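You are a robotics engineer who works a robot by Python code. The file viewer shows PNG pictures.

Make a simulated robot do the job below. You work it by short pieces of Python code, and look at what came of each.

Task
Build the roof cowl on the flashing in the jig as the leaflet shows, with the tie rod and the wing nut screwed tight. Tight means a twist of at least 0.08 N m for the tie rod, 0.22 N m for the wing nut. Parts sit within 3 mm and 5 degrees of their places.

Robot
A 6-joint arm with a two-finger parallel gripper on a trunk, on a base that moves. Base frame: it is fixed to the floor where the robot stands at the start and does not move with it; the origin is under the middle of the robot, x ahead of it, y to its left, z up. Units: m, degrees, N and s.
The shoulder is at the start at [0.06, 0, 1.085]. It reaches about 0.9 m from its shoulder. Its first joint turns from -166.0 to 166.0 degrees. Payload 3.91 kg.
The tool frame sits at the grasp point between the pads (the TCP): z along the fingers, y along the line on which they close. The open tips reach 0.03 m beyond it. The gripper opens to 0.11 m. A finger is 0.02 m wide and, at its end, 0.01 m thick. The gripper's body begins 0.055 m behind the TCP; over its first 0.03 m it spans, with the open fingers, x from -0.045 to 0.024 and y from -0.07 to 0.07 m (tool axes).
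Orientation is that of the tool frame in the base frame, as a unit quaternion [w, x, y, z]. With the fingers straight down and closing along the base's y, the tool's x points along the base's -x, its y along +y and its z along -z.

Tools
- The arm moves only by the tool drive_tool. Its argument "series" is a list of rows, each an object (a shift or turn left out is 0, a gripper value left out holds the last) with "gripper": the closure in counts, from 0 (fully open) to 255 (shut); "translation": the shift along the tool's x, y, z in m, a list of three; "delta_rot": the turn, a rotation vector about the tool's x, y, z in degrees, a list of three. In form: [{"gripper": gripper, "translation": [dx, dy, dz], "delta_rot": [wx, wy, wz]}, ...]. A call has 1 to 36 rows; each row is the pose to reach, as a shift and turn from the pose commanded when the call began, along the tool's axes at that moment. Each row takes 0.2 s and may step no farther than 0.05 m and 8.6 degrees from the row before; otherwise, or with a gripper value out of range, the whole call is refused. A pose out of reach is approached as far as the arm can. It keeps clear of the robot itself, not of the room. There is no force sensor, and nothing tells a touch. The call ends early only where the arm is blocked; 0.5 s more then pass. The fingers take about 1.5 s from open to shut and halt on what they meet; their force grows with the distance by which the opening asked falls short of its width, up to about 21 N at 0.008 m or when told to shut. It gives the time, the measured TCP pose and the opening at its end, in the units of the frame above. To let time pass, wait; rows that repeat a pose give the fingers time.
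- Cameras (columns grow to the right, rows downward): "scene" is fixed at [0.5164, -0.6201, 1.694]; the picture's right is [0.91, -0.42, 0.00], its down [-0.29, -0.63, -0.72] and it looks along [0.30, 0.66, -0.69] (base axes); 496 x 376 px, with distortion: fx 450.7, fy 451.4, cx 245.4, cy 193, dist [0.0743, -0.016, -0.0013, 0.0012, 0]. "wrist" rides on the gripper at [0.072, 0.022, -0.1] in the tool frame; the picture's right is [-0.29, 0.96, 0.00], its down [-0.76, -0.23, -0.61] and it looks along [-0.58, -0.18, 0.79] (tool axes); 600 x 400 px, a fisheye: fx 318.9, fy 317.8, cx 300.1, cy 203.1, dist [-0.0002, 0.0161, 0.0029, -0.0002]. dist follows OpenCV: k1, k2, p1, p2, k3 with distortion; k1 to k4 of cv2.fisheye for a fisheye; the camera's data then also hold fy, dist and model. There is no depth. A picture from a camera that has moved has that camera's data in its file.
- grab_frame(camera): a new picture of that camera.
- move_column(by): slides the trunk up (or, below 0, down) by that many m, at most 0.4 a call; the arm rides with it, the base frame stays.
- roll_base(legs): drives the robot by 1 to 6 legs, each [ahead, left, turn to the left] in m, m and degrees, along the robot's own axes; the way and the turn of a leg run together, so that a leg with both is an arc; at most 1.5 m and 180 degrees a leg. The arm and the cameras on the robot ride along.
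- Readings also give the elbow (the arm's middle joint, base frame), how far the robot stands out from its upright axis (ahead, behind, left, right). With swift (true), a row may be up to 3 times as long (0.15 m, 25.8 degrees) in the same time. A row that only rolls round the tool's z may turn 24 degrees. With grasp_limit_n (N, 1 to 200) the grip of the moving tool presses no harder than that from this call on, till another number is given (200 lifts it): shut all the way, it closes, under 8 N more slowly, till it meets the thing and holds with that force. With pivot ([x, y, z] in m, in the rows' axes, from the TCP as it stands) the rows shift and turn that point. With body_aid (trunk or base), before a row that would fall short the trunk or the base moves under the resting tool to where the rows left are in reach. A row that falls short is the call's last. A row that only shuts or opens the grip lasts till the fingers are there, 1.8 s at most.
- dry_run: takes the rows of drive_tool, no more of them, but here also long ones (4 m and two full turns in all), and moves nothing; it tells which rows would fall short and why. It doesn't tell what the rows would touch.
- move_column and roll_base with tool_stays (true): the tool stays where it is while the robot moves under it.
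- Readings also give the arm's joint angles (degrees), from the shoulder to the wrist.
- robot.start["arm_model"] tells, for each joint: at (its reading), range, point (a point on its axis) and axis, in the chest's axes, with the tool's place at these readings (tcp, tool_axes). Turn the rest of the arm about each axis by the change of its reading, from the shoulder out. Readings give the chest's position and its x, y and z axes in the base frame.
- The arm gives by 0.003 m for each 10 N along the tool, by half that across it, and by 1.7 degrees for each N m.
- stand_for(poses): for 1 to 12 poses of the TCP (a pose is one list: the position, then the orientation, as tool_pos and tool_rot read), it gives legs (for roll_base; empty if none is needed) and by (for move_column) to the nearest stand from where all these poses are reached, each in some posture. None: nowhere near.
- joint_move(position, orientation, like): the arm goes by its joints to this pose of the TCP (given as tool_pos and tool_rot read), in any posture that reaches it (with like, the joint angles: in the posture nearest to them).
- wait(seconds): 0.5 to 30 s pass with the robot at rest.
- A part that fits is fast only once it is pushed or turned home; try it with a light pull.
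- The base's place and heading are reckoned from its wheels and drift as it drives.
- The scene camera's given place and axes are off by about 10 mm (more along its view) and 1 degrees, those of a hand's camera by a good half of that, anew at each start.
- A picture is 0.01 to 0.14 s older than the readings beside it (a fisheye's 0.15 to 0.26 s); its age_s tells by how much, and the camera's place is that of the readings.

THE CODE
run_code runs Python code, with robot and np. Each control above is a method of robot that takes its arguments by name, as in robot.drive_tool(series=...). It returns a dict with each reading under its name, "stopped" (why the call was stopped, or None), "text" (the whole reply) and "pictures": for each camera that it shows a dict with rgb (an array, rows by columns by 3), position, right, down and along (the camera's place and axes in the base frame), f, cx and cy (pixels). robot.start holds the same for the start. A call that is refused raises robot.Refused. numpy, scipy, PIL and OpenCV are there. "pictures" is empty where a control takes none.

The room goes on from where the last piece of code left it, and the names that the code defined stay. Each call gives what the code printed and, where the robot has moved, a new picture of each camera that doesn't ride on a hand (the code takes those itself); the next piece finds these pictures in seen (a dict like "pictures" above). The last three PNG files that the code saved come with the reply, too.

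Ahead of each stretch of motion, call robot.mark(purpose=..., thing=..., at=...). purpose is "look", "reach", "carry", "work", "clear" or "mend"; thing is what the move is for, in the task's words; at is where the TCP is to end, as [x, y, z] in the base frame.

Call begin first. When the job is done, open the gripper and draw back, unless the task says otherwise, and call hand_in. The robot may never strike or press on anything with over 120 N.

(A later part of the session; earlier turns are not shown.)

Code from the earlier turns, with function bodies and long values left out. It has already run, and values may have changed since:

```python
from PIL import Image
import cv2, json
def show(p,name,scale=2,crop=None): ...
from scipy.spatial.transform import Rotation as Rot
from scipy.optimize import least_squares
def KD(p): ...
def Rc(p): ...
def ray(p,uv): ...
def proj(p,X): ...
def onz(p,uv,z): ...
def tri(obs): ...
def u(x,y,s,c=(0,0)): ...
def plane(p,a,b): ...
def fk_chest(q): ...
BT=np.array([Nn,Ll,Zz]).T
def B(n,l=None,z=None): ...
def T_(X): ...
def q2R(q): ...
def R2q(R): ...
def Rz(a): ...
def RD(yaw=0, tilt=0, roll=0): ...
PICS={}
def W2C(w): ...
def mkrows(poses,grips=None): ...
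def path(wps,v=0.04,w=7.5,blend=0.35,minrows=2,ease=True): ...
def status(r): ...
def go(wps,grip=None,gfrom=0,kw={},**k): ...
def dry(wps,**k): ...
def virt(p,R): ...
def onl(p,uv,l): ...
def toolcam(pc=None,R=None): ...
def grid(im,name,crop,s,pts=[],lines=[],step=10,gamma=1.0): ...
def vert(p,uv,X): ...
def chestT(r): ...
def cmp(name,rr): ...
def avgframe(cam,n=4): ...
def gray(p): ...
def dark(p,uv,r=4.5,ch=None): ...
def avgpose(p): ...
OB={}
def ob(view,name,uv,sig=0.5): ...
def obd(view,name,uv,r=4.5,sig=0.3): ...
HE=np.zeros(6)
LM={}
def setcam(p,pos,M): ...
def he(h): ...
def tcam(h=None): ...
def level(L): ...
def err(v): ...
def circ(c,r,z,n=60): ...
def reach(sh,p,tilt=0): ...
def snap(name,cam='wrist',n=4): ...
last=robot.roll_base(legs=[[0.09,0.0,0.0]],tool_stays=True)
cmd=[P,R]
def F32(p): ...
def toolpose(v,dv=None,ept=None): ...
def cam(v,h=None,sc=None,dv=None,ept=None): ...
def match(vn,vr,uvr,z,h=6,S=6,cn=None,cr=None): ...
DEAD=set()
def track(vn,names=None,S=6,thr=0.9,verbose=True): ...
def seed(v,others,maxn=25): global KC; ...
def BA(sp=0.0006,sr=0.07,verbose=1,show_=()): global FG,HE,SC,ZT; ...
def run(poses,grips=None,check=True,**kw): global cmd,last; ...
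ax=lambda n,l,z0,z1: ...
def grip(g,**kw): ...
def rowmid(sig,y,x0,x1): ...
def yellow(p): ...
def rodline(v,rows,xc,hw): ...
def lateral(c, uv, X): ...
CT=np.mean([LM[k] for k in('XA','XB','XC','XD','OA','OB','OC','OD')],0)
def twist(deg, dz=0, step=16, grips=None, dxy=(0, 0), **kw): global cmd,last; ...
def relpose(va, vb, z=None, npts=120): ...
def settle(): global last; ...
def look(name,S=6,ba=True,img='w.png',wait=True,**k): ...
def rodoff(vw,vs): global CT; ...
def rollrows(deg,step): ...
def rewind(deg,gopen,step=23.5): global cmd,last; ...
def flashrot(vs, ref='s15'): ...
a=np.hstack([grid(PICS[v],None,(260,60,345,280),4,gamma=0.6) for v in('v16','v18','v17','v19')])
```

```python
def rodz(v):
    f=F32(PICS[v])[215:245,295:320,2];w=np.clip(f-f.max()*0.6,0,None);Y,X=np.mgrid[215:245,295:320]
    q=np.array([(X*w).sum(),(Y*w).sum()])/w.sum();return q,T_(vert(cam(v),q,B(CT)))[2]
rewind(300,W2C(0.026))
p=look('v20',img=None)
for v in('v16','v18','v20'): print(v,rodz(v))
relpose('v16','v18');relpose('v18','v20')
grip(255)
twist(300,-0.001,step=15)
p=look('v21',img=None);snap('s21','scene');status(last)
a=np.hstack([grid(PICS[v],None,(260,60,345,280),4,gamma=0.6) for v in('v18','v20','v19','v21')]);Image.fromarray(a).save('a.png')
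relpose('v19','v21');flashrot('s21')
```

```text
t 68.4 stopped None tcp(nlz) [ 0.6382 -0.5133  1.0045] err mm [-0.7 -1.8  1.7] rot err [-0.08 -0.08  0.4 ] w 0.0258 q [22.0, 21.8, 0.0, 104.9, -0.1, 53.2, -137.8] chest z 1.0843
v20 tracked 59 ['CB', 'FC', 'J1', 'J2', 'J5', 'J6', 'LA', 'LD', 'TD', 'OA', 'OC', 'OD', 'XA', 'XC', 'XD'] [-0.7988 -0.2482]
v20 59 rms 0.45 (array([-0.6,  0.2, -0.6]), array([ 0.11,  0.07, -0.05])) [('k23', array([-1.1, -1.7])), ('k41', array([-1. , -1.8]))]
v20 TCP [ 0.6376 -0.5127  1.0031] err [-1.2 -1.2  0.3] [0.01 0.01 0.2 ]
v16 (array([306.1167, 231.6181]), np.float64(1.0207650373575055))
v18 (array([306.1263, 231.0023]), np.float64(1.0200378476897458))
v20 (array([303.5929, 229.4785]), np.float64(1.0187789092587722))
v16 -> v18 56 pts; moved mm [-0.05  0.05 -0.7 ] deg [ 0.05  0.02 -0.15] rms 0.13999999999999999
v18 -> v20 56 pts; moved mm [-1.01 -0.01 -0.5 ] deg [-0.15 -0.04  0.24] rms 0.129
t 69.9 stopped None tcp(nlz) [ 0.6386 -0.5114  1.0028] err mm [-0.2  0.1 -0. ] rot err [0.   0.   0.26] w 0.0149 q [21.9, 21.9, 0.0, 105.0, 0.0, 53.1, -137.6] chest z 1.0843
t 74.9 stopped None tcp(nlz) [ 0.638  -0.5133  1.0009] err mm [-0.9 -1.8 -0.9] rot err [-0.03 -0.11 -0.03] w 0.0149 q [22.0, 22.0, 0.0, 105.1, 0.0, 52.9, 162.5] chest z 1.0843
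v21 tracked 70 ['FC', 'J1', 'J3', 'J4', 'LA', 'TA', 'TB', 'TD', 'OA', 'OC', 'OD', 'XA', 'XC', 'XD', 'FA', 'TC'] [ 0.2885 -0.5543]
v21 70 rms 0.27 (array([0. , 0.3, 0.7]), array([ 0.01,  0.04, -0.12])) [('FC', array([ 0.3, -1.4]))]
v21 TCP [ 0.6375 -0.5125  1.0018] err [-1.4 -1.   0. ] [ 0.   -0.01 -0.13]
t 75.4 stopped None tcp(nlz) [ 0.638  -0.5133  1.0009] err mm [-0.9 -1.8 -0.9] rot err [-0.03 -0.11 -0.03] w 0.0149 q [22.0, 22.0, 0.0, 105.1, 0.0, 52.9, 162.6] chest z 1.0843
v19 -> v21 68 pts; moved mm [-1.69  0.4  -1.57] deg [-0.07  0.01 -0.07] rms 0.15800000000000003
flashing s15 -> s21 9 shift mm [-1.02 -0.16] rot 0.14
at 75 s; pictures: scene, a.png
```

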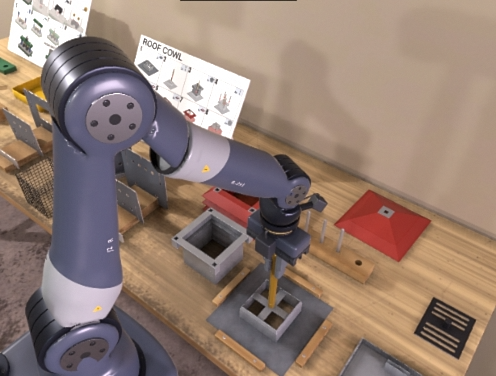

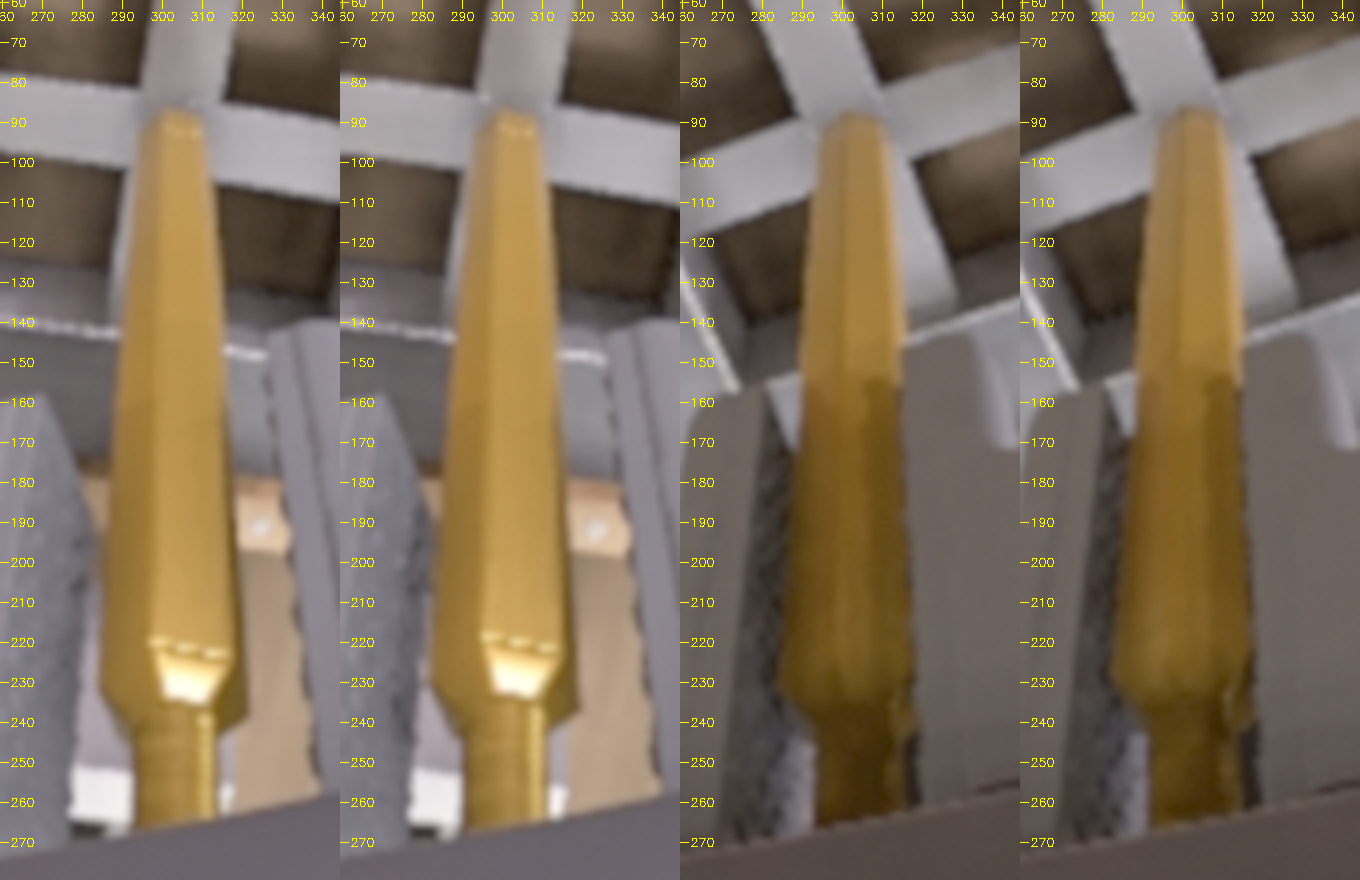

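```python
rewind(300,W2C(0.026))
p=look('v22',img=None);print(rodz('v22'))
grip(255)
twist(300,-0.0007,step=14)
p=look('v23',img=None);snap('s23','scene');status(last)
a=np.hstack([grid(PICS[v],None,(260,60,345,280),4,gamma=0.6) for v in('v20','v22','v21','v23')]);Image.fromarray(a).save('a.png')
relpose('v21','v23');flashrot('s23')
```

```text
t 79.0 stopped None tcp(nlz) [ 0.6403 -0.5126  1.0017] err mm [ 1.5 -1.1 -0.1] rot err [0.09 0.24 0.15] w 0.026 q [22.1, 22.2, 0.0, 104.8, 0.0, 53.1, -137.7] chest z 1.0843
v22 tracked 59 ['CB', 'FC', 'J1', 'J2', 'J5', 'J6', 'LA', 'LD', 'TD', 'OA', 'OC', 'OD', 'XA', 'XC', 'XD'] [-0.7915 -0.0434]
v22 59 rms 0.48 (array([-0.4, -0.3,  0. ]), array([0.08, 0.08, 0.06])) [('k23', array([-1.2, -1.7])), ('k41', array([-1.3, -2. ])), ('k58', array([0.7, 1.7]))]
v22 TCP [ 0.6389 -0.513   1.0017] err [ 0.  -1.5 -0.1] [ 0.09  0.13 -0.04]
(array([306.6225, 231.5366]), np.float64(1.017948209426586))
t 80.7 stopped None tcp(nlz) [ 0.6389 -0.5119  1.0019] err mm [ 0.1 -0.4  0.1] rot err [ 0.08  0.08 -0.1 ] w 0.0149 q [22.0, 22.2, 0.0, 104.9, 0.0, 53.0, -137.3] chest z 1.0843
t 85.9 stopped None tcp(nlz) [ 0.6402 -0.5132  1.0015] err mm [ 1.4 -1.7  0.4] rot err [-0.14 -0.08 -0.03] w 0.0134 q [22.0, 22.3, 0.0, 104.8, 0.0, 52.9, 162.6] chest z 1.0843
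v23 tracked 71 ['FC', 'J1', 'J3', 'J4', 'LA', 'TA', 'TB', 'TD', 'OA', 'OC', 'OD', 'XA', 'XC', 'XD', 'FA', 'J7', 'TC'] [-0.0873 -0.2361]
v23 71 rms 0.25 (array([-0.5, -0.2, -0.2]), array([ 0.02, -0.06, -0.09])) []
v23 TCP [ 0.6393 -0.5126  1.0012] err [ 0.5 -1.1  0.1] [-0.02 -0.06 -0.16]
t 86.4 stopped None tcp(nlz) [ 0.6402 -0.5132  1.0015] err mm [ 1.4 -1.7  0.4] rot err [-0.11  0.03 -0.14] w 0.0133 q [21.9, 22.3, 0.0, 104.8, 0.0, 52.9, 162.7] chest z 1.0843
v21 -> v23 70 pts; moved mm [ 1.8  -0.26 -0.59] deg [-0.01 -0.07 -0.04] rms 0.22000000000000003
flashing s15 -> s23 9 shift mm [-0.81 -0.35] rot -0.05
at 86 s; pictures: scene, a.png
```

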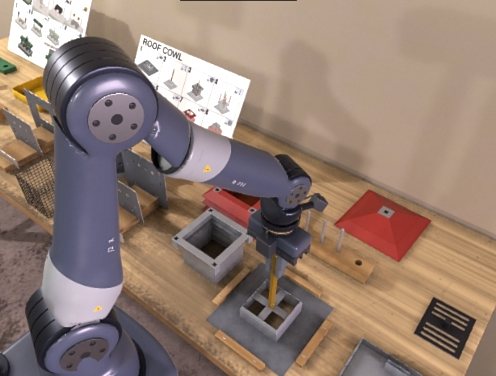

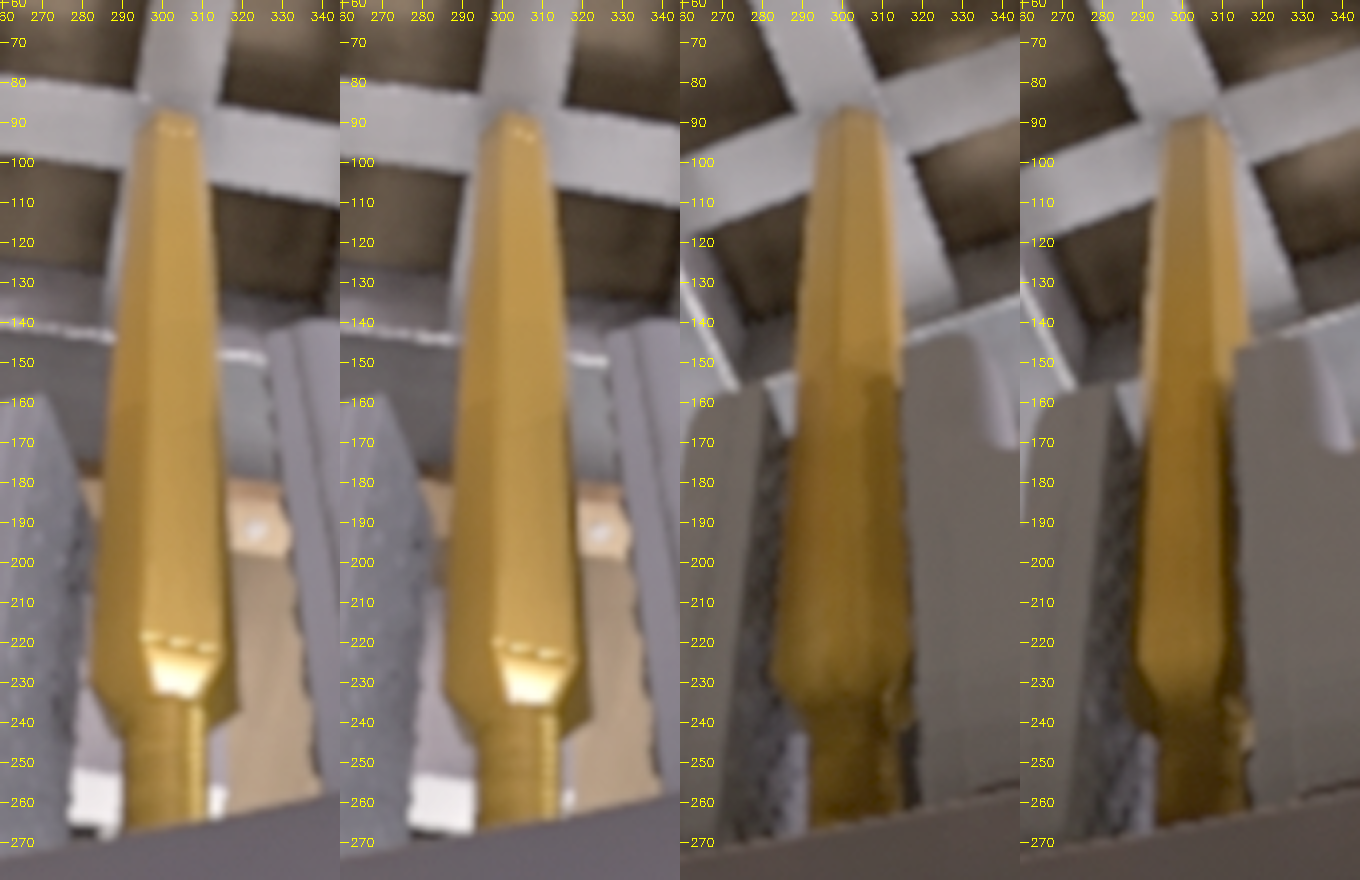

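```python
rewind(180,W2C(0.026))
p=look('v24',img=None);print(rodz('v24'))
grip(255,grasp_limit_n=200)
p=look('v25',img=None)
twist(40,0,step=8)
p=look('v26',img=None);snap('s26','scene');status(last)
a=np.hstack([grid(PICS[v],None,(260,60,345,280),4,gamma=0.6) for v in('v23','v24','v25','v26')]);Image.fromarray(a).save('a.png')
flashrot('s26')
```

```text
t 89.1 stopped None tcp(nlz) [ 0.6388 -0.5109  1.0014] err mm [-0.   0.6  0.3] rot err [-0.11  0.03  0.33] w 0.0263 q [21.7, 22.2, 0.0, 105.1, -0.2, 52.6, -17.3] chest z 1.0843
v24 tracked 70 ['FC', 'G1', 'J3', 'J4', 'J8', 'LA', 'TA', 'TD', 'OB', 'OD', 'XA', 'XB', 'XC', 'FA'] [-0.6027  0.1442]
v24 70 rms 0.6 (array([ 0.4,  0.5, -0.1]), array([0.04, 0.06, 0.03])) [('k35', array([ 2.6, -0.4])), ('k116', array([-2.3,  1.6])), ('k120', array([ 2.8, -0.6])), ('k132', array([ 1.4, -0.8])), ('k140', array([-2.2,  1.3])), ('k141', array([-1.4,  0.5]))]
v24 TCP [ 0.6388 -0.5109  1.0003] err [-0.   0.6 -0.8] [-0.1  0.   0.1]
(array([315.1939, 237.4247]), np.float64(1.0194515713672092))
t 90.3 stopped None tcp(nlz) [ 0.6389 -0.5117  0.9994] err mm [ 0.  -0.2 -1.7] rot err [-0.11  0.03 -0.03] w 0.0133 q [21.9, 22.2, 0.0, 105.1, -0.1, 52.6, -17.3] chest z 1.0843
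v25 tracked 71 ['FC', 'G1', 'J3', 'J4', 'LA', 'TA', 'TD', 'OB', 'XA', 'XB', 'XC', 'FA'] [-0.2598  0.216 ]
v25 71 rms 0.6 (array([-0. ,  0.2, -0. ]), array([ 0.03, -0.  ,  0.  ])) [('k35', array([ 3. , -0.5])), ('k38', array([ 1.5, -0.5])), ('k116', array([-2.2,  1.5])), ('k120', array([ 2.7, -0.5])), ('k132', array([ 1.4, -0.7])), ('k140', array([-2.2,  1.1])), ('k141', array([-1.3,  0.7]))]
v25 TCP [ 0.6385 -0.512   1.0001] err [-0.4 -0.5 -1. ] [-0.04 -0.01  0.01]
t 92.6 stopped None tcp(nlz) [ 0.6395 -0.5117  0.9998] err mm [ 0.6 -0.2 -1.3] rot err [ 0.    0.   -0.01] w 0.0145 q [22.0, 22.3, 0.0, 104.9, 0.1, 52.9, 22.5] chest z 1.0844
v26 tracked 68 ['CB', 'CC', 'FC', 'J1', 'J4', 'J5', 'J6', 'J8', 'LA', 'TD', 'OB', 'XA', 'XB', 'XC', 'FA'] [-0.6729 -0.1152]
v26 68 rms 0.63 (array([ 0.8,  0.3, -0.2]), array([-0.03,  0.04,  0.05])) [('J5', array([ 1.3, -0.2])), ('k18', array([ 0.8, -1.3])), ('k35', array([ 1.4, -1.4])), ('k116', array([-0.9,  3. ])), ('k120', array([ 2.2, -3.2])), ('k132', array([ 0.4, -1.3])), ('k140', array([-0.7,  2.5]))]
v26 TCP [ 0.6392 -0.5121  1.0002] err [ 0.3 -0.6 -0.9] [0.03 0.07 0.08]
t 93.1 stopped None tcp(nlz) [ 0.6395 -0.5117  0.9998] err mm [ 0.6 -0.2 -1.3] rot err [ 0.    0.   -0.01] w 0.0144 q [22.0, 22.2, 0.0, 105.0, 0.1, 52.8, 22.5] chest z 1.0843
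flashing s15 -> s26 9 shift mm [-0.68 -0.35] rot -0.06
at 93 s; pictures: scene, a.png
```

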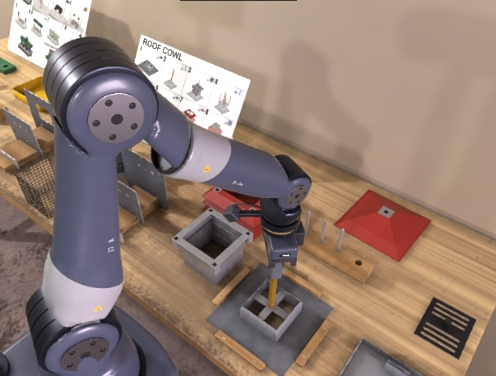

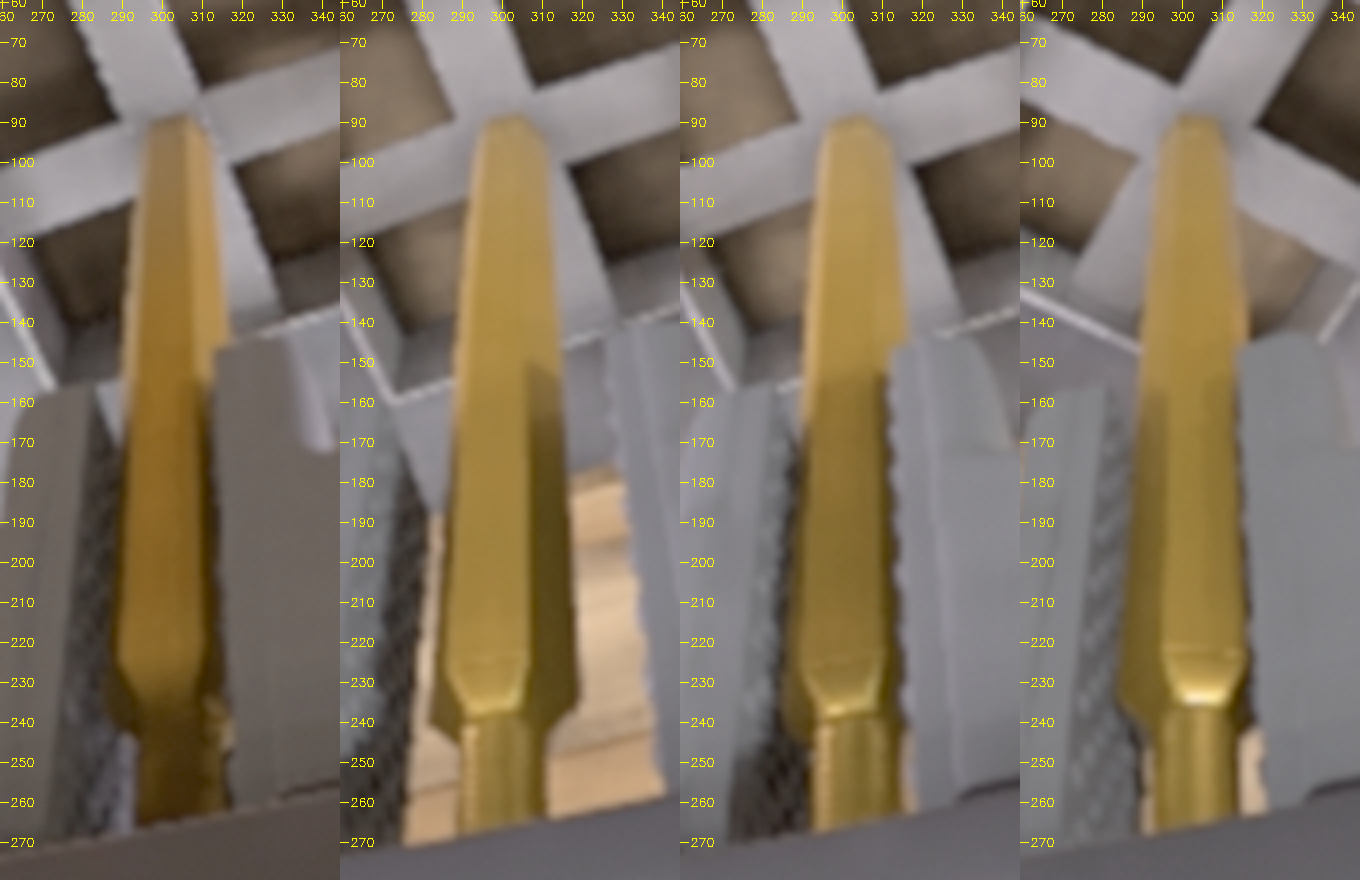

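```python
for n in ('k35','k116','k120','k132','k140','k141','k23','k41','k91','k38','k21'):
    for key in [k for k in OB if k[1]==n]: del OB[key]
    LM.pop(n,None)
grid(PICS['v12'],'a.png',(0,45,200,245),6,gamma=0.8)
grid(PICS['v24'],'b.png',(350,40,600,260),5,gamma=0.8)
def boxlines(c,P,R,lo,hi):
    L=[]
    import itertools
    C=np.array(list(itertools.product(*zip(lo,hi))))
    for i in range(8):
        for j in range(i+1,8):
            if (C[i]!=C[j]).sum()==1: L.append(proj(c,P+np.linspace(C[i],C[j],5)@R.T))
    return L
ims=[]
for vs,vw in (('s26','v26'),('s16','v16'),('s23','v23')):
    P,R=toolpose(vw);c=cam(vs)
    ims.append(grid(PICS[vs],None,(220,170,340,290),4,[proj(c,P+R@he(HE)[0])],boxlines(c,P,R,(-0.045,-0.07,-0.085),(0.024,0.07,-0.055)),gamma=0.6,step=20))
ims2=[grid(PICS[vs],None,(220,170,340,290),4,gamma=0.6,step=20) for vs in('s26','s16','s23')]
Image.fromarray(np.vstack([np.hstack(ims),np.hstack(ims2)])).save('c.png')
```

```text
at 93 s; pictures: a.png, b.png, c.png
```

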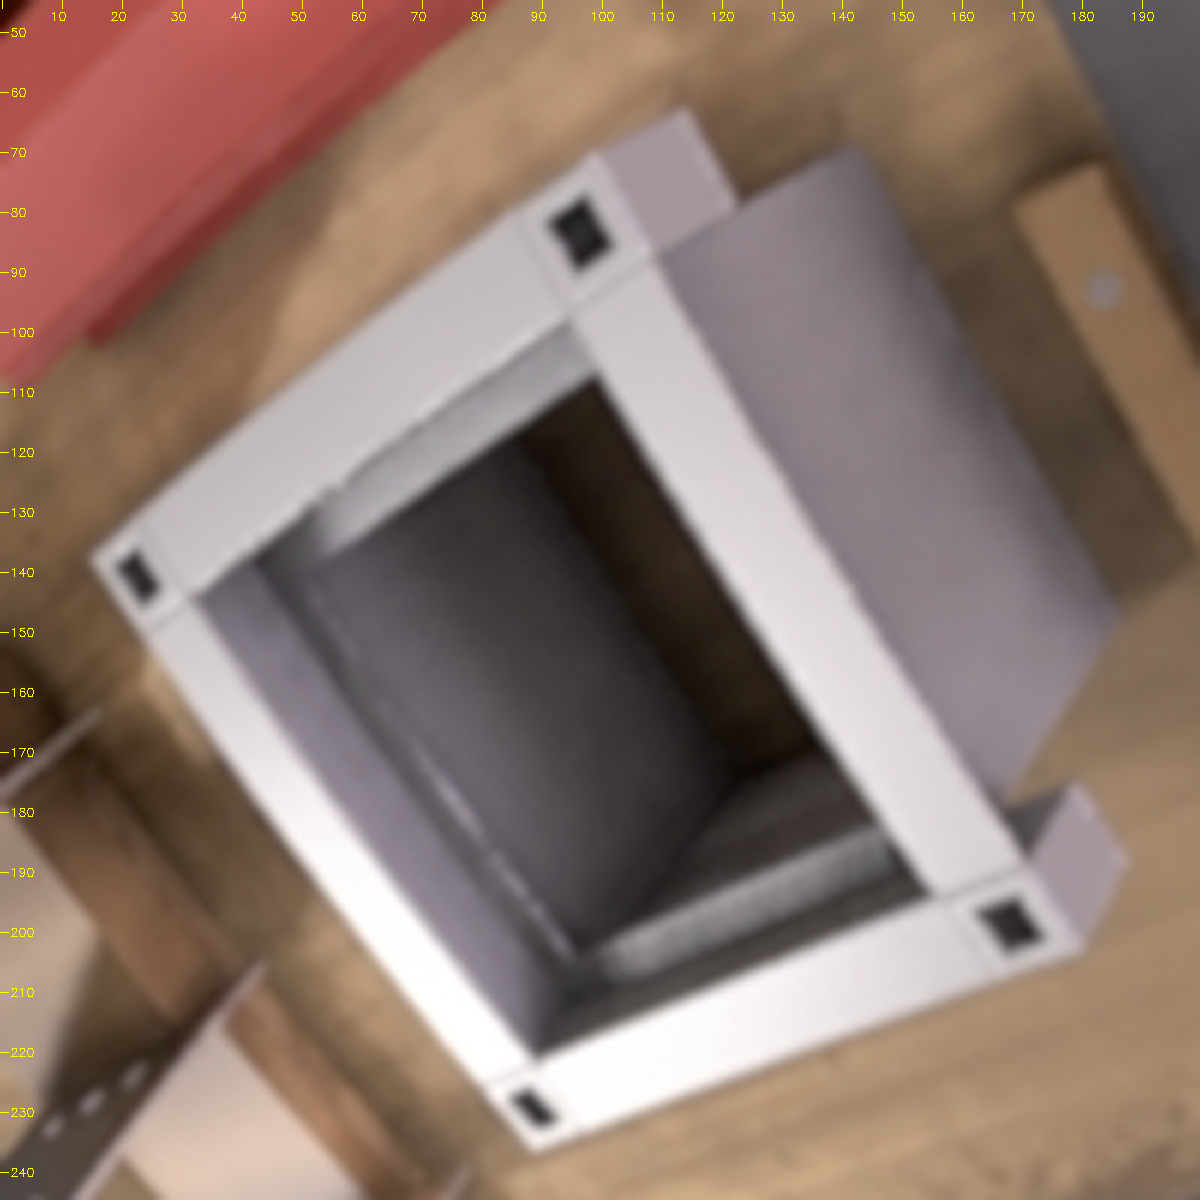

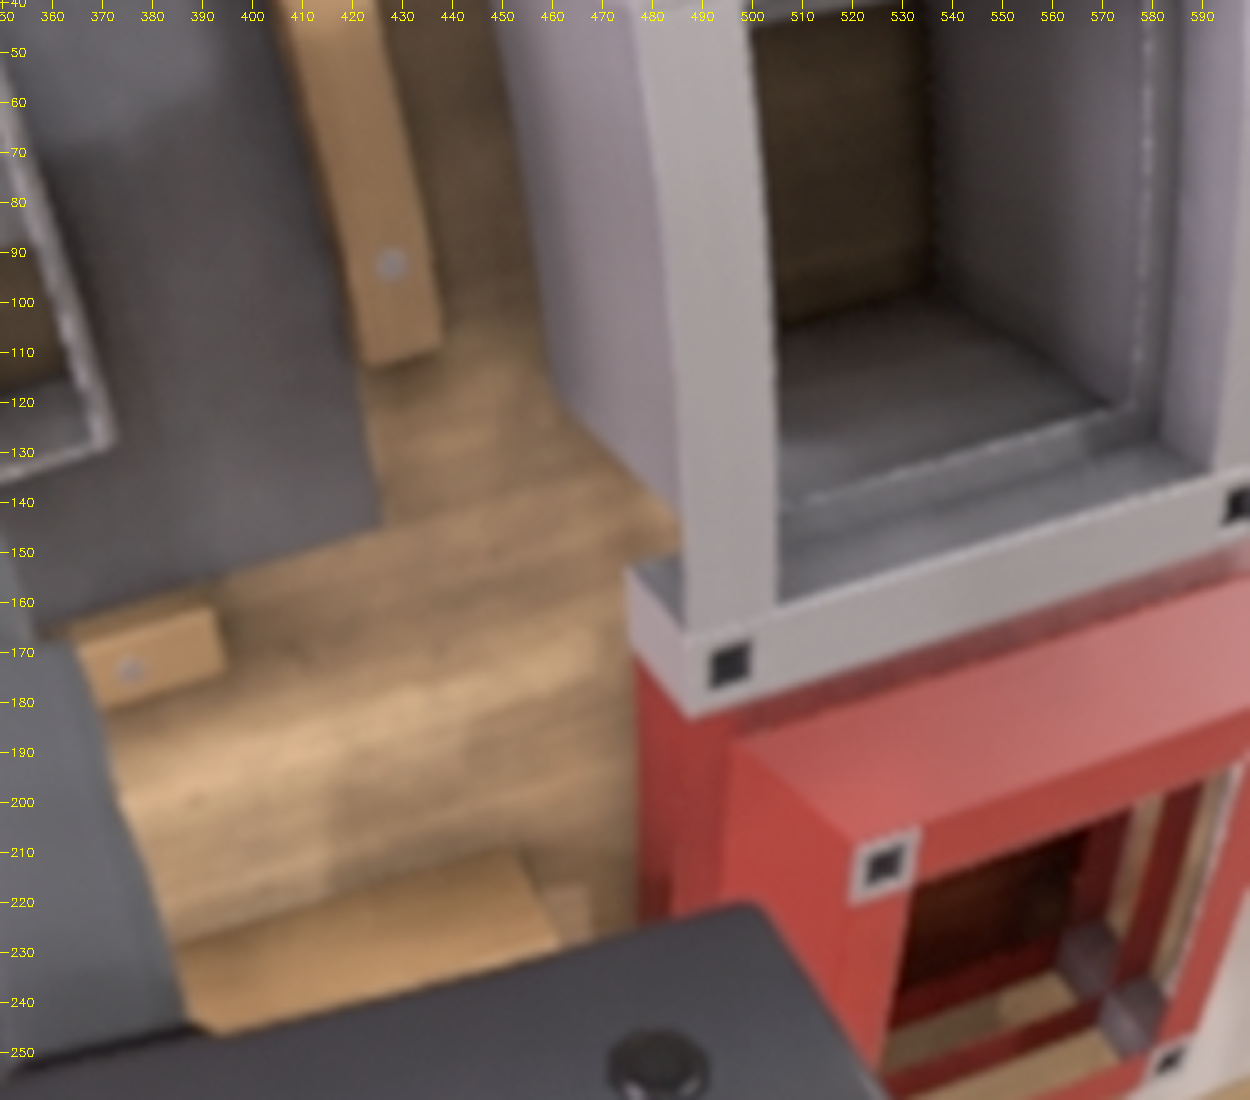

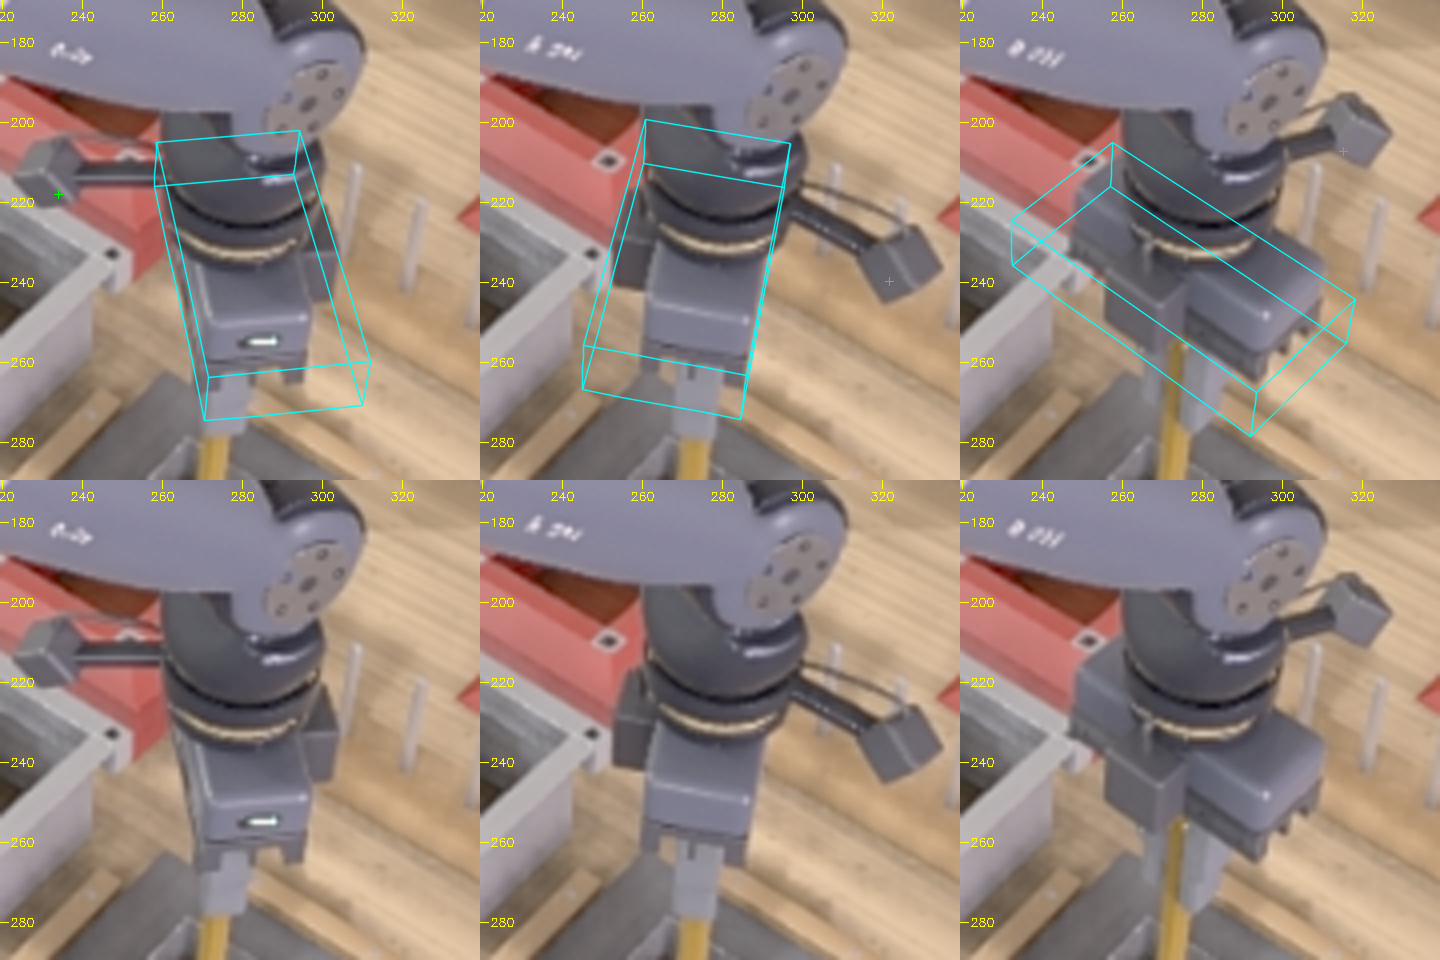

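```python
sd=BA(sr=0.12,verbose=1)
for k in('TA','TB','TC','TD','LA','LB','LC','LD'): print(k,LM[k],(sd[k]*1e3).round(1))
def sqfit(P):
    # P: corners in order A(-,-),B(-,+),C(+,+),D(+,-)
    P=np.array(P);c=P.mean(0);S=np.array([[-1,-1],[-1,1],[1,1],[1,-1]]);z=(P[:,0]-c[0]+1j*(P[:,1]-c[1]))/(S[:,0]+1j*S[:,1]);m=z.mean()
    return c,np.degrees(np.angle(m)),abs(m)
TC0,TY0,HS=sqfit([LM['T'+k] for k in'ABCD']);print(TC0,TY0,HS,sqfit([LM['L'+k] for k in'ABCD']),sqfit([LM['O'+k] for k in'ABCD']),sqfit([LM['F'+k] for k in'ABCD']))
def loc(X,c=TC0,y=TY0): return (Rz(-y)@(T_(X)-c)).round(4)
c=cam('v12');zt=TC0[2]
for nm,q in dict(innerB=(89,220.5),innerC=(31.5,144.5),innerD=(95,97.5),innerA=(155,194),outA=(180.5,203),outD=(98.5,69.5),outB=(89,236.5),outC=(14.5,137.5)).items(): print(nm,loc(onz(c,q,zt)))
iC=onz(c,(31.5,144.5),zt);oD=onz(c,(98.5,69.5),zt);oA=onz(c,(180.5,203),zt)
print('ledge',loc(vert(c,(42,137.5),iC)),'boss',loc(vert(c,(114,62.5),oD)),loc(vert(c,(188,188),oA)))
for z in(0.818,): print('bottom',loc(onz(c,(142,69),z)),loc(onz(c,(186,146),z)),'inner bottom',loc(onz(c,(123,174),z)))
c=cam('v24');iC=onz(c,(592,133),zt);print(loc(iC),'ledge',loc(vert(c,(582,127),iC)));zl=vert(c,(582,127),iC)[2];print(loc(onz(c,(577,121),zl)))
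tc=tcam()
for q in[(502,221),(113,296),(538,279),(92,346)]:
    d=ray(tc,q);print('body',tc['position']+d*(0.024-tc['position'][0])/d[0])
for q in[(451,145),(465,145),(432,122),(516,210)]:
    d=ray(tc,q);print('finger',tc['position']+d*(0.01-tc['position'][0])/d[0])
```

```text
HE mm [ 4.15  0.76 -4.81] deg [0.3  0.73 0.2 ] +- [0.18 0.14 0.94] [0.03 0.03 0.07] ZT 0.8179 0.0011 EPT {0: array([ 0.0005,  0.0012, -0.0009])} FG [0.0099 0.03   0.0009]
TA [ 0.6146 -0.376   0.9079] [0.3 0.3 1. ]
TB [ 0.6179 -0.2599  0.908 ] [0.4 0.5 1. ]
TC [ 0.7337 -0.2628  0.9079] [0.4 1.2 1.3]
TD [ 0.7304 -0.3792  0.9077] [0.3 0.3 1. ]
LA [ 0.8107 -0.3315  0.8901] [0.4 0.4 1. ]
LB [ 0.8143 -0.2156  0.8901] [0.6 0.5 1.1]
LC [ 0.9298 -0.2194  0.8901] [0.6 0.6 1.1]
LD [ 0.9263 -0.3353  0.8902] [0.5 0.5 1. ]
[ 0.6741 -0.3195  0.9079] -1.560353829184558 0.05804888571822041 (array([ 0.8703, -0.2755,  0.8901]), np.float64(-1.818941302695613), np.float64(0.05789666555996623)) (array([ 0.6388, -0.5126,  0.8574]), np.float64(-1.0568090845188243), np.float64(0.04348883104616444)) (array([ 0.6383, -0.5128,  0.8197]), np.float64(-0.8748613314233201), np.float64(0.09950836070043359))
innerB [-0.0487  0.0476  0.    ]
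innerC [0.0494 0.0498 0.    ]
innerD [ 0.0492 -0.0499  0.    ]
innerA [-0.0493 -0.0486  0.    ]
outA [-0.0662 -0.0665  0.    ]
outD [ 0.0663 -0.0663  0.    ]
outB [-0.0662  0.0662  0.    ]
outC [0.066  0.0668 0.    ]
ledge [ 0.0486  0.0498 -0.0163] boss [ 0.0661 -0.0663 -0.0237] [-0.0662 -0.0664 -0.0236]
bottom [ 0.0498 -0.0493 -0.0899] [-0.0479 -0.0505 -0.0899] inner bottom [-0.0473  0.0489 -0.0899]
[0.048 0.049 0.   ] ledge [ 0.0487  0.0485 -0.0138]
[ 0.0408  0.0409 -0.0138]
body [ 0.024   0.0542 -0.0569]
body [ 0.024  -0.0528 -0.0561]
body [ 0.024   0.0541 -0.0744]
body [ 0.024  -0.0524 -0.074 ]
finger [0.01   0.0645 0.0027]
finger [0.01   0.0697 0.0003]
finger [0.01   0.0647 0.0262]
finger [ 0.01    0.069  -0.0413]
at 93 s; pictures: none, as the robot has not moved
```

```python
def goafter(g,wps,**k):
    # change the grip first, then flow on along the path, in one call
    ps=[(cmd[0].copy(),cmd[1].copy())]+path(wps,**k)
    return run(ps,[g]+[None]*(len(ps)-1))
dg=Rz(TY0)@np.array([1,1,0])/2**.5
gp=TC0+dg*0.0762;gR=RD(TY0-45)
robot.mark(purpose='reach',thing='throat',at=list(B(gp[0],gp[1],0.9265)))
via=cmd[0]+cmd[1]@[0.04,0.008,-0.005]
goafter(W2C(0.055),[(via,cmd[1]),(B(gp[0],gp[1],0.985),gR),(B(gp[0],gp[1],0.95),gR)],v=0.035,blend=0.3)
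p=look('t1')
```

```text
t 96.5 stopped None tcp(nlz) [ 0.7287 -0.2676  0.9491] err mm [-0.7 -0.5 -0.9] rot err [-0.07 -0.09  0.05] w 0.0544 q [-14.8, 37.2, 0.0, 92.4, 0.0, 50.3, 60.9] chest z 1.085
t1 tracked 32 ['FB', 'LB', 'LC', 'LFR', 'TA', 'XB'] [-0.6722  0.3671]
t1 32 rms 0.34 (array([ 0.7,  0.6, -0.7]), array([-0.12, -0.05, -0.03])) [('FB', array([-0.8,  1.6]))]
t1 TCP [ 0.7295 -0.2672  0.9494] err [ 0.  -0.1 -0.6] [-0.16 -0.12 -0.01]
at 97 s; pictures: scene, w.png
```

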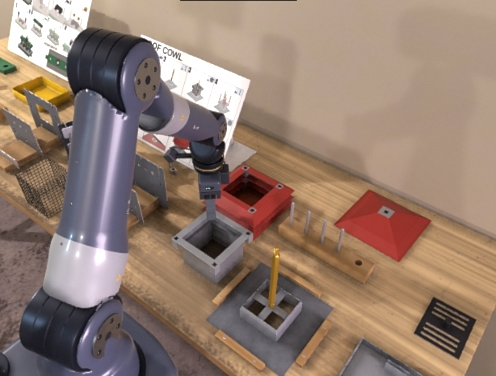

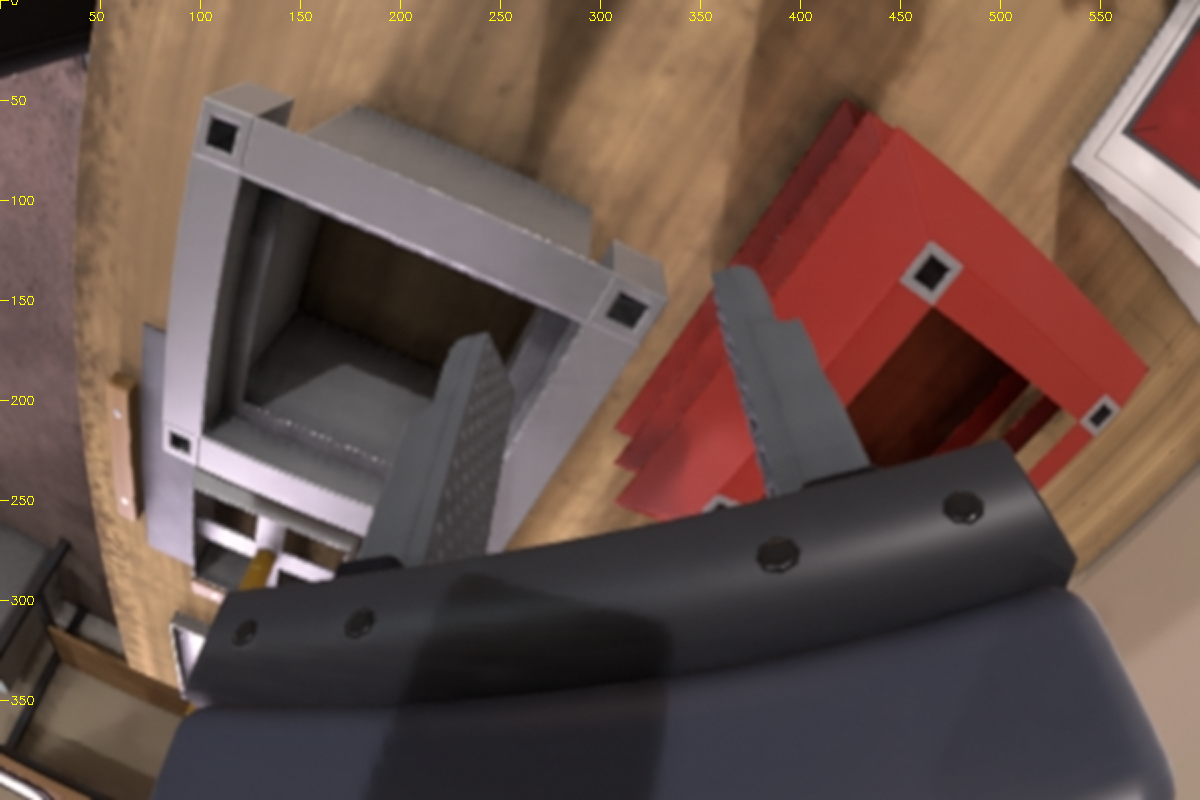

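```python
def hole(v,X,r=0.0072,c=None):
    # centre of a dark square hole near the 3D point X (table axes), on its horizontal plane
    c=c or cam(v);X=np.array(X,float);g=gray(c);s=np.linspace(-r,r,37);U,V=np.meshgrid(s,s);M=(np.abs(U)<=r)&(np.abs(V)<=r)
    for _ in range(4):
        uv=proj(c,(np.c_[U.ravel(),V.ravel(),0*U.ravel()]+X)@BT.T).astype(np.float32)
        a=cv2.remap(g,uv[:,0].reshape(U.shape),uv[:,1].reshape(U.shape),cv2.INTER_LINEAR)
        lo,hi=np.percentile(a,8),np.percentile(a,75);w=np.clip((lo+0.7*(hi-lo)-a)/(0.4*(hi-lo)),0,1)
        X=X+[(w*U).sum()/w.sum(),(w*V).sum()/w.sum(),0]
    return X,proj(c,B(X)),np.sqrt(w.sum())*(s[1]-s[0])
for k in('TA','TB','TC','LB','LC'):
    X,q,sz=hole('t1',LM[k]);print(k,X-LM[k],sz);ob('t1',k,q,0.3)
sd=BA(sr=0.12,show_=('t1',))
TC0,TY0,HS=sqfit([LM['T'+k] for k in'ABCD']);print(TC0,TY0,HS)
e=err('t1')[0];print(e)
gp=TC0+Rz(TY0)@np.array([1,1,0])/2**.5*0.0762;gR=RD(TY0-45)
go([(B(np.array([gp[0],gp[1],TC0[2]+0.0185])-e*0.7),gR)],v=0.012)
grip(255)
p=look('t2');status(last)
```

```text
TA [ 0.0001 -0.0002  0.    ] 0.007637622833251956
TB [ 0.0002 -0.0004  0.    ] 0.007856812286376956
TC [-0.0001 -0.0006  0.    ] 0.008077863311767582
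LB [-0.     -0.0002  0.    ] 0.008958811187744145
LC [ 0.0004 -0.0001  0.    ] 0.008528947448730473
HE mm [ 4.13  0.72 -5.  ] deg [0.3  0.73 0.14] +- [0.17 0.14 0.93] [0.03 0.03 0.06] ZT 0.8186 0.001 EPT {0: array([ 0.0005,  0.0009, -0.0005])} FG [0.0099 0.0298 0.0009]
t1 34 rms 0.33 (array([ 0.7,  0.7, -0.6]), array([-0.13, -0.04, -0.03])) [('FB', array([-0.8,  1.7]))]
[ 0.6739 -0.3201  0.9086] -1.5124968416417501 0.057857934684183224
[ 0.      0.     -0.0006]
t 98.1 stopped None tcp(nlz) [ 0.7306 -0.2667  0.9274] err mm [ 1.4  0.9 -0.1] rot err [-0.07 -0.09 -0.  ] w 0.0544 q [-14.6, 40.0, 0.0, 92.9, 0.0, 47.1, 60.8] chest z 1.085
t 99.3 stopped None tcp(nlz) [ 0.7293 -0.2669  0.9273] err mm [ 0.1  0.8 -0.2] rot err [-0.18  0.14 -0.  ] w 0.0337 q [-14.7, 40.0, 0.0, 92.8, -0.1, 47.3, 60.9] chest z 1.085
t2 tracked 27 ['LB', 'LC', 'LFR', 'XB'] [-0.5236  0.3069]
t2 27 rms 0.22 (array([ 0.8,  0.2, -0.6]), array([-0.04, -0.06, -0.07])) []
t2 TCP [ 0.7303 -0.268   0.9267] err [ 1.1 -0.4 -0.8] [-0.22  0.11 -0.09]
t 99.8 stopped None tcp(nlz) [ 0.7293 -0.2669  0.9273] err mm [ 0.1  0.8 -0.2] rot err [-0.18  0.14 -0.  ] w 0.0337 q [-14.7, 40.0, 0.0, 92.8, -0.1, 47.3, 60.9] chest z 1.085
at 100 s; pictures: scene, w.png
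```

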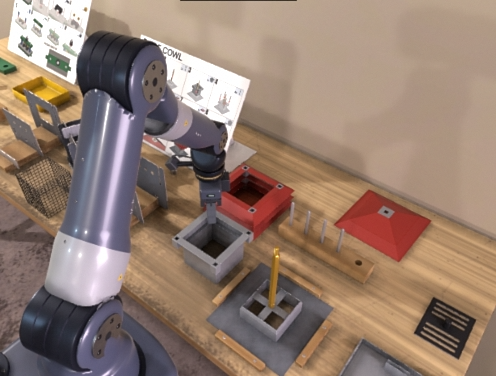

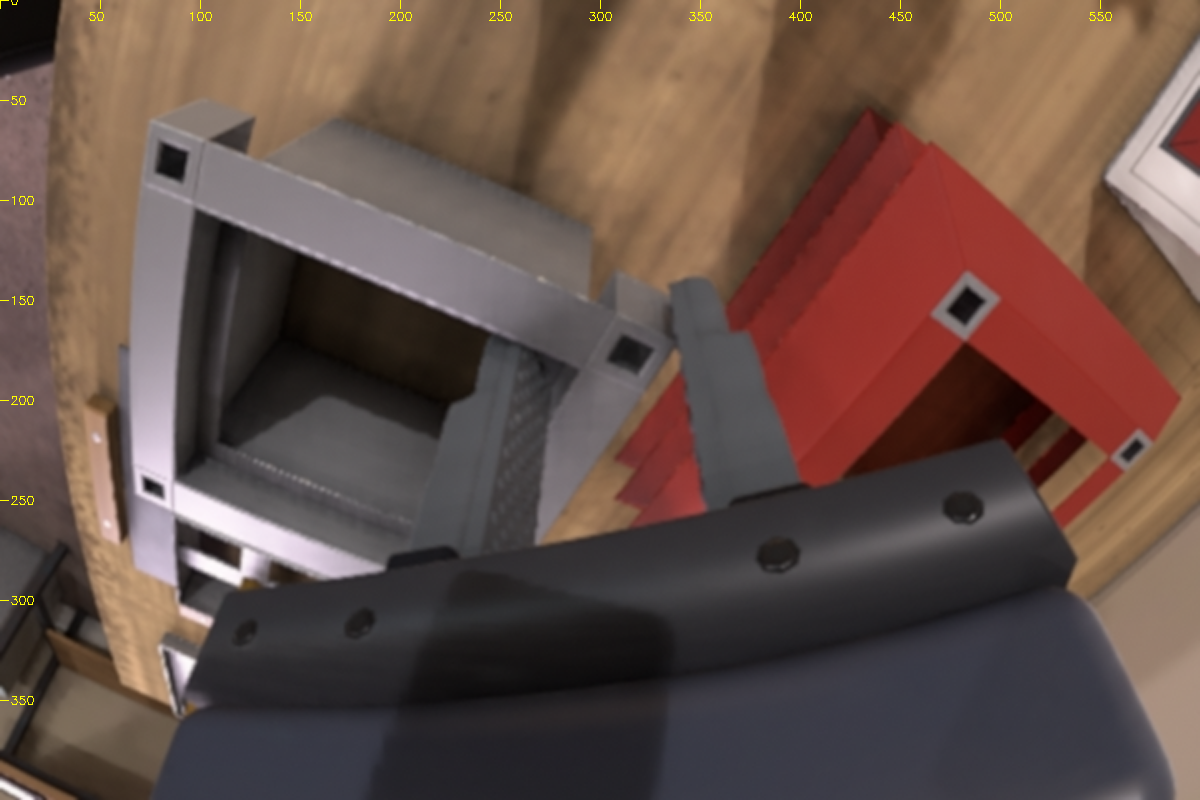

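```python
SG=dict(A=(-1,-1),B=(-1,1),C=(1,1),D=(1,-1));HSP=0.058
def holep(c,P,R,X,r=0.0072):
    # like hole(), on the top plane of an object posed at P,R (base axes); X in object axes
    X=np.array(X,float);g=gray(c);s=np.linspace(-r,r,37);U,V=np.meshgrid(s,s)
    for _ in range(5):
        uv=proj(c,P+(np.c_[U.ravel(),V.ravel(),0*U.ravel()]+X)@R.T).astype(np.float32)
        a=cv2.remap(g,uv[:,0].reshape(U.shape),uv[:,1].reshape(U.shape),cv2.INTER_LINEAR)
        lo,hi=np.percentile(a,8),np.percentile(a,75);w=np.clip((lo+0.7*(hi-lo)-a)/(0.4*(hi-lo)),0,1)
        X=X+[(w*U).sum()/w.sum(),(w*V).sum()/w.sum(),0]
    return proj(c,P+R@X)
def fitholes(v,P,R,keys,flat=False,init={}):
    c=cam(v);X=np.array([[SG[k][0]*HSP,SG[k][1]*HSP,0] for k in keys])
    for it in range(2):
        U=np.array([holep(c,P,R,x) if (k not in init or it) else init[k] for k,x in zip(keys,X)])
        pose=lambda d:(P+d[:3],Rot.from_rotvec(d[3:]).as_matrix()@R)
        pw=np.array([10,10,10,3,3,3.]) if not flat else np.array([10,10,3000,3000,3000,3.])
        s=least_squares(lambda d:np.r_[(proj(c,pose(d)[0]+X@pose(d)[1].T)-U).ravel()/0.2,d*pw],np.zeros(6),x_scale=0.001)
        P,R=pose(s.x)
    print(v,'object at',T_(P),'tilt/yaw',np.degrees(Rot.from_matrix(BT.T@R).as_rotvec()).round(2),'res',(s.fun[:-6]*0.2).round(2))
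    return P,R
def inhand(v,P,R): Pt,Rt=toolpose(v);return Rt.T@(P-Pt),Rt.T@R
def outhand(v,H): Pt,Rt=toolpose(v);return Pt+Rt@H[0],Rt@H[1]
Po,Ro=fitholes('t2',B(TC0),BT@Rz(TY0),'ABC');H0=inhand('t2',Po,Ro);H00=(Po.copy(),Ro.copy())
DEAD|={'TA','TB','TC','TD'}
robot.mark(purpose='carry',thing='throat',at=list(B(0.639+0.055,-0.513+0.0525,0.93)))
go([(cmd[0]+[0,0,0.07],cmd[1])],v=0.025)
p=look('t3');status(last)
Po,Ro=fitholes('t3',*outhand('t3',H0),'ABC');H=inhand('t3',Po,Ro);print(H[0]-H0[0],np.degrees(Rot.from_matrix(H[1]@H0[1].T).as_rotvec()))
```

```text
t2 object at [ 0.6751 -0.3213  0.908 ] tilt/yaw [-0.1   0.29 -0.85] res [-0. -0. -0.  0.  0. -0.]
t 101.3 stopped None tcp(nlz) [ 0.7282 -0.268   0.9971] err mm [-1.  -0.3 -0.4] rot err [ 0.09 -0.07 -0.  ] w 0.0337 q [-14.5, 32.0, 0.0, 90.5, 0.1, 57.2, 60.5] chest z 1.085
t3 tracked 24 ['J4', 'LB', 'LC', 'LFR'] [-0.052  0.008]
t3 24 rms 0.43 (array([ 0.3,  0.1, -0.3]), array([-0.05, -0.07, -0.07])) [('k138', array([ 0.5, -2.4]))]
t3 TCP [ 0.7294 -0.2691  0.9974] err [ 0.2 -1.5 -0. ] [ 0.08 -0.25 -0.03]
t 101.8 stopped None tcp(nlz) [ 0.7281 -0.2681  0.9969] err mm [-1.  -0.4 -0.6] rot err [ 0.09 -0.07 -0.  ] w 0.0337 q [-14.5, 32.0, 0.0, 90.5, 0.1, 57.2, 60.5] chest z 1.085
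t3 object at [ 0.6744 -0.3223  0.9782] tilt/yaw [ 0.2  -0.14 -0.75] res [ 0.  0. -0. -0. -0.  0.]
[-0.  0. -0.] [-0.0481 -0.0576 -0.0402]
at 102 s; pictures: scene, w.png
```

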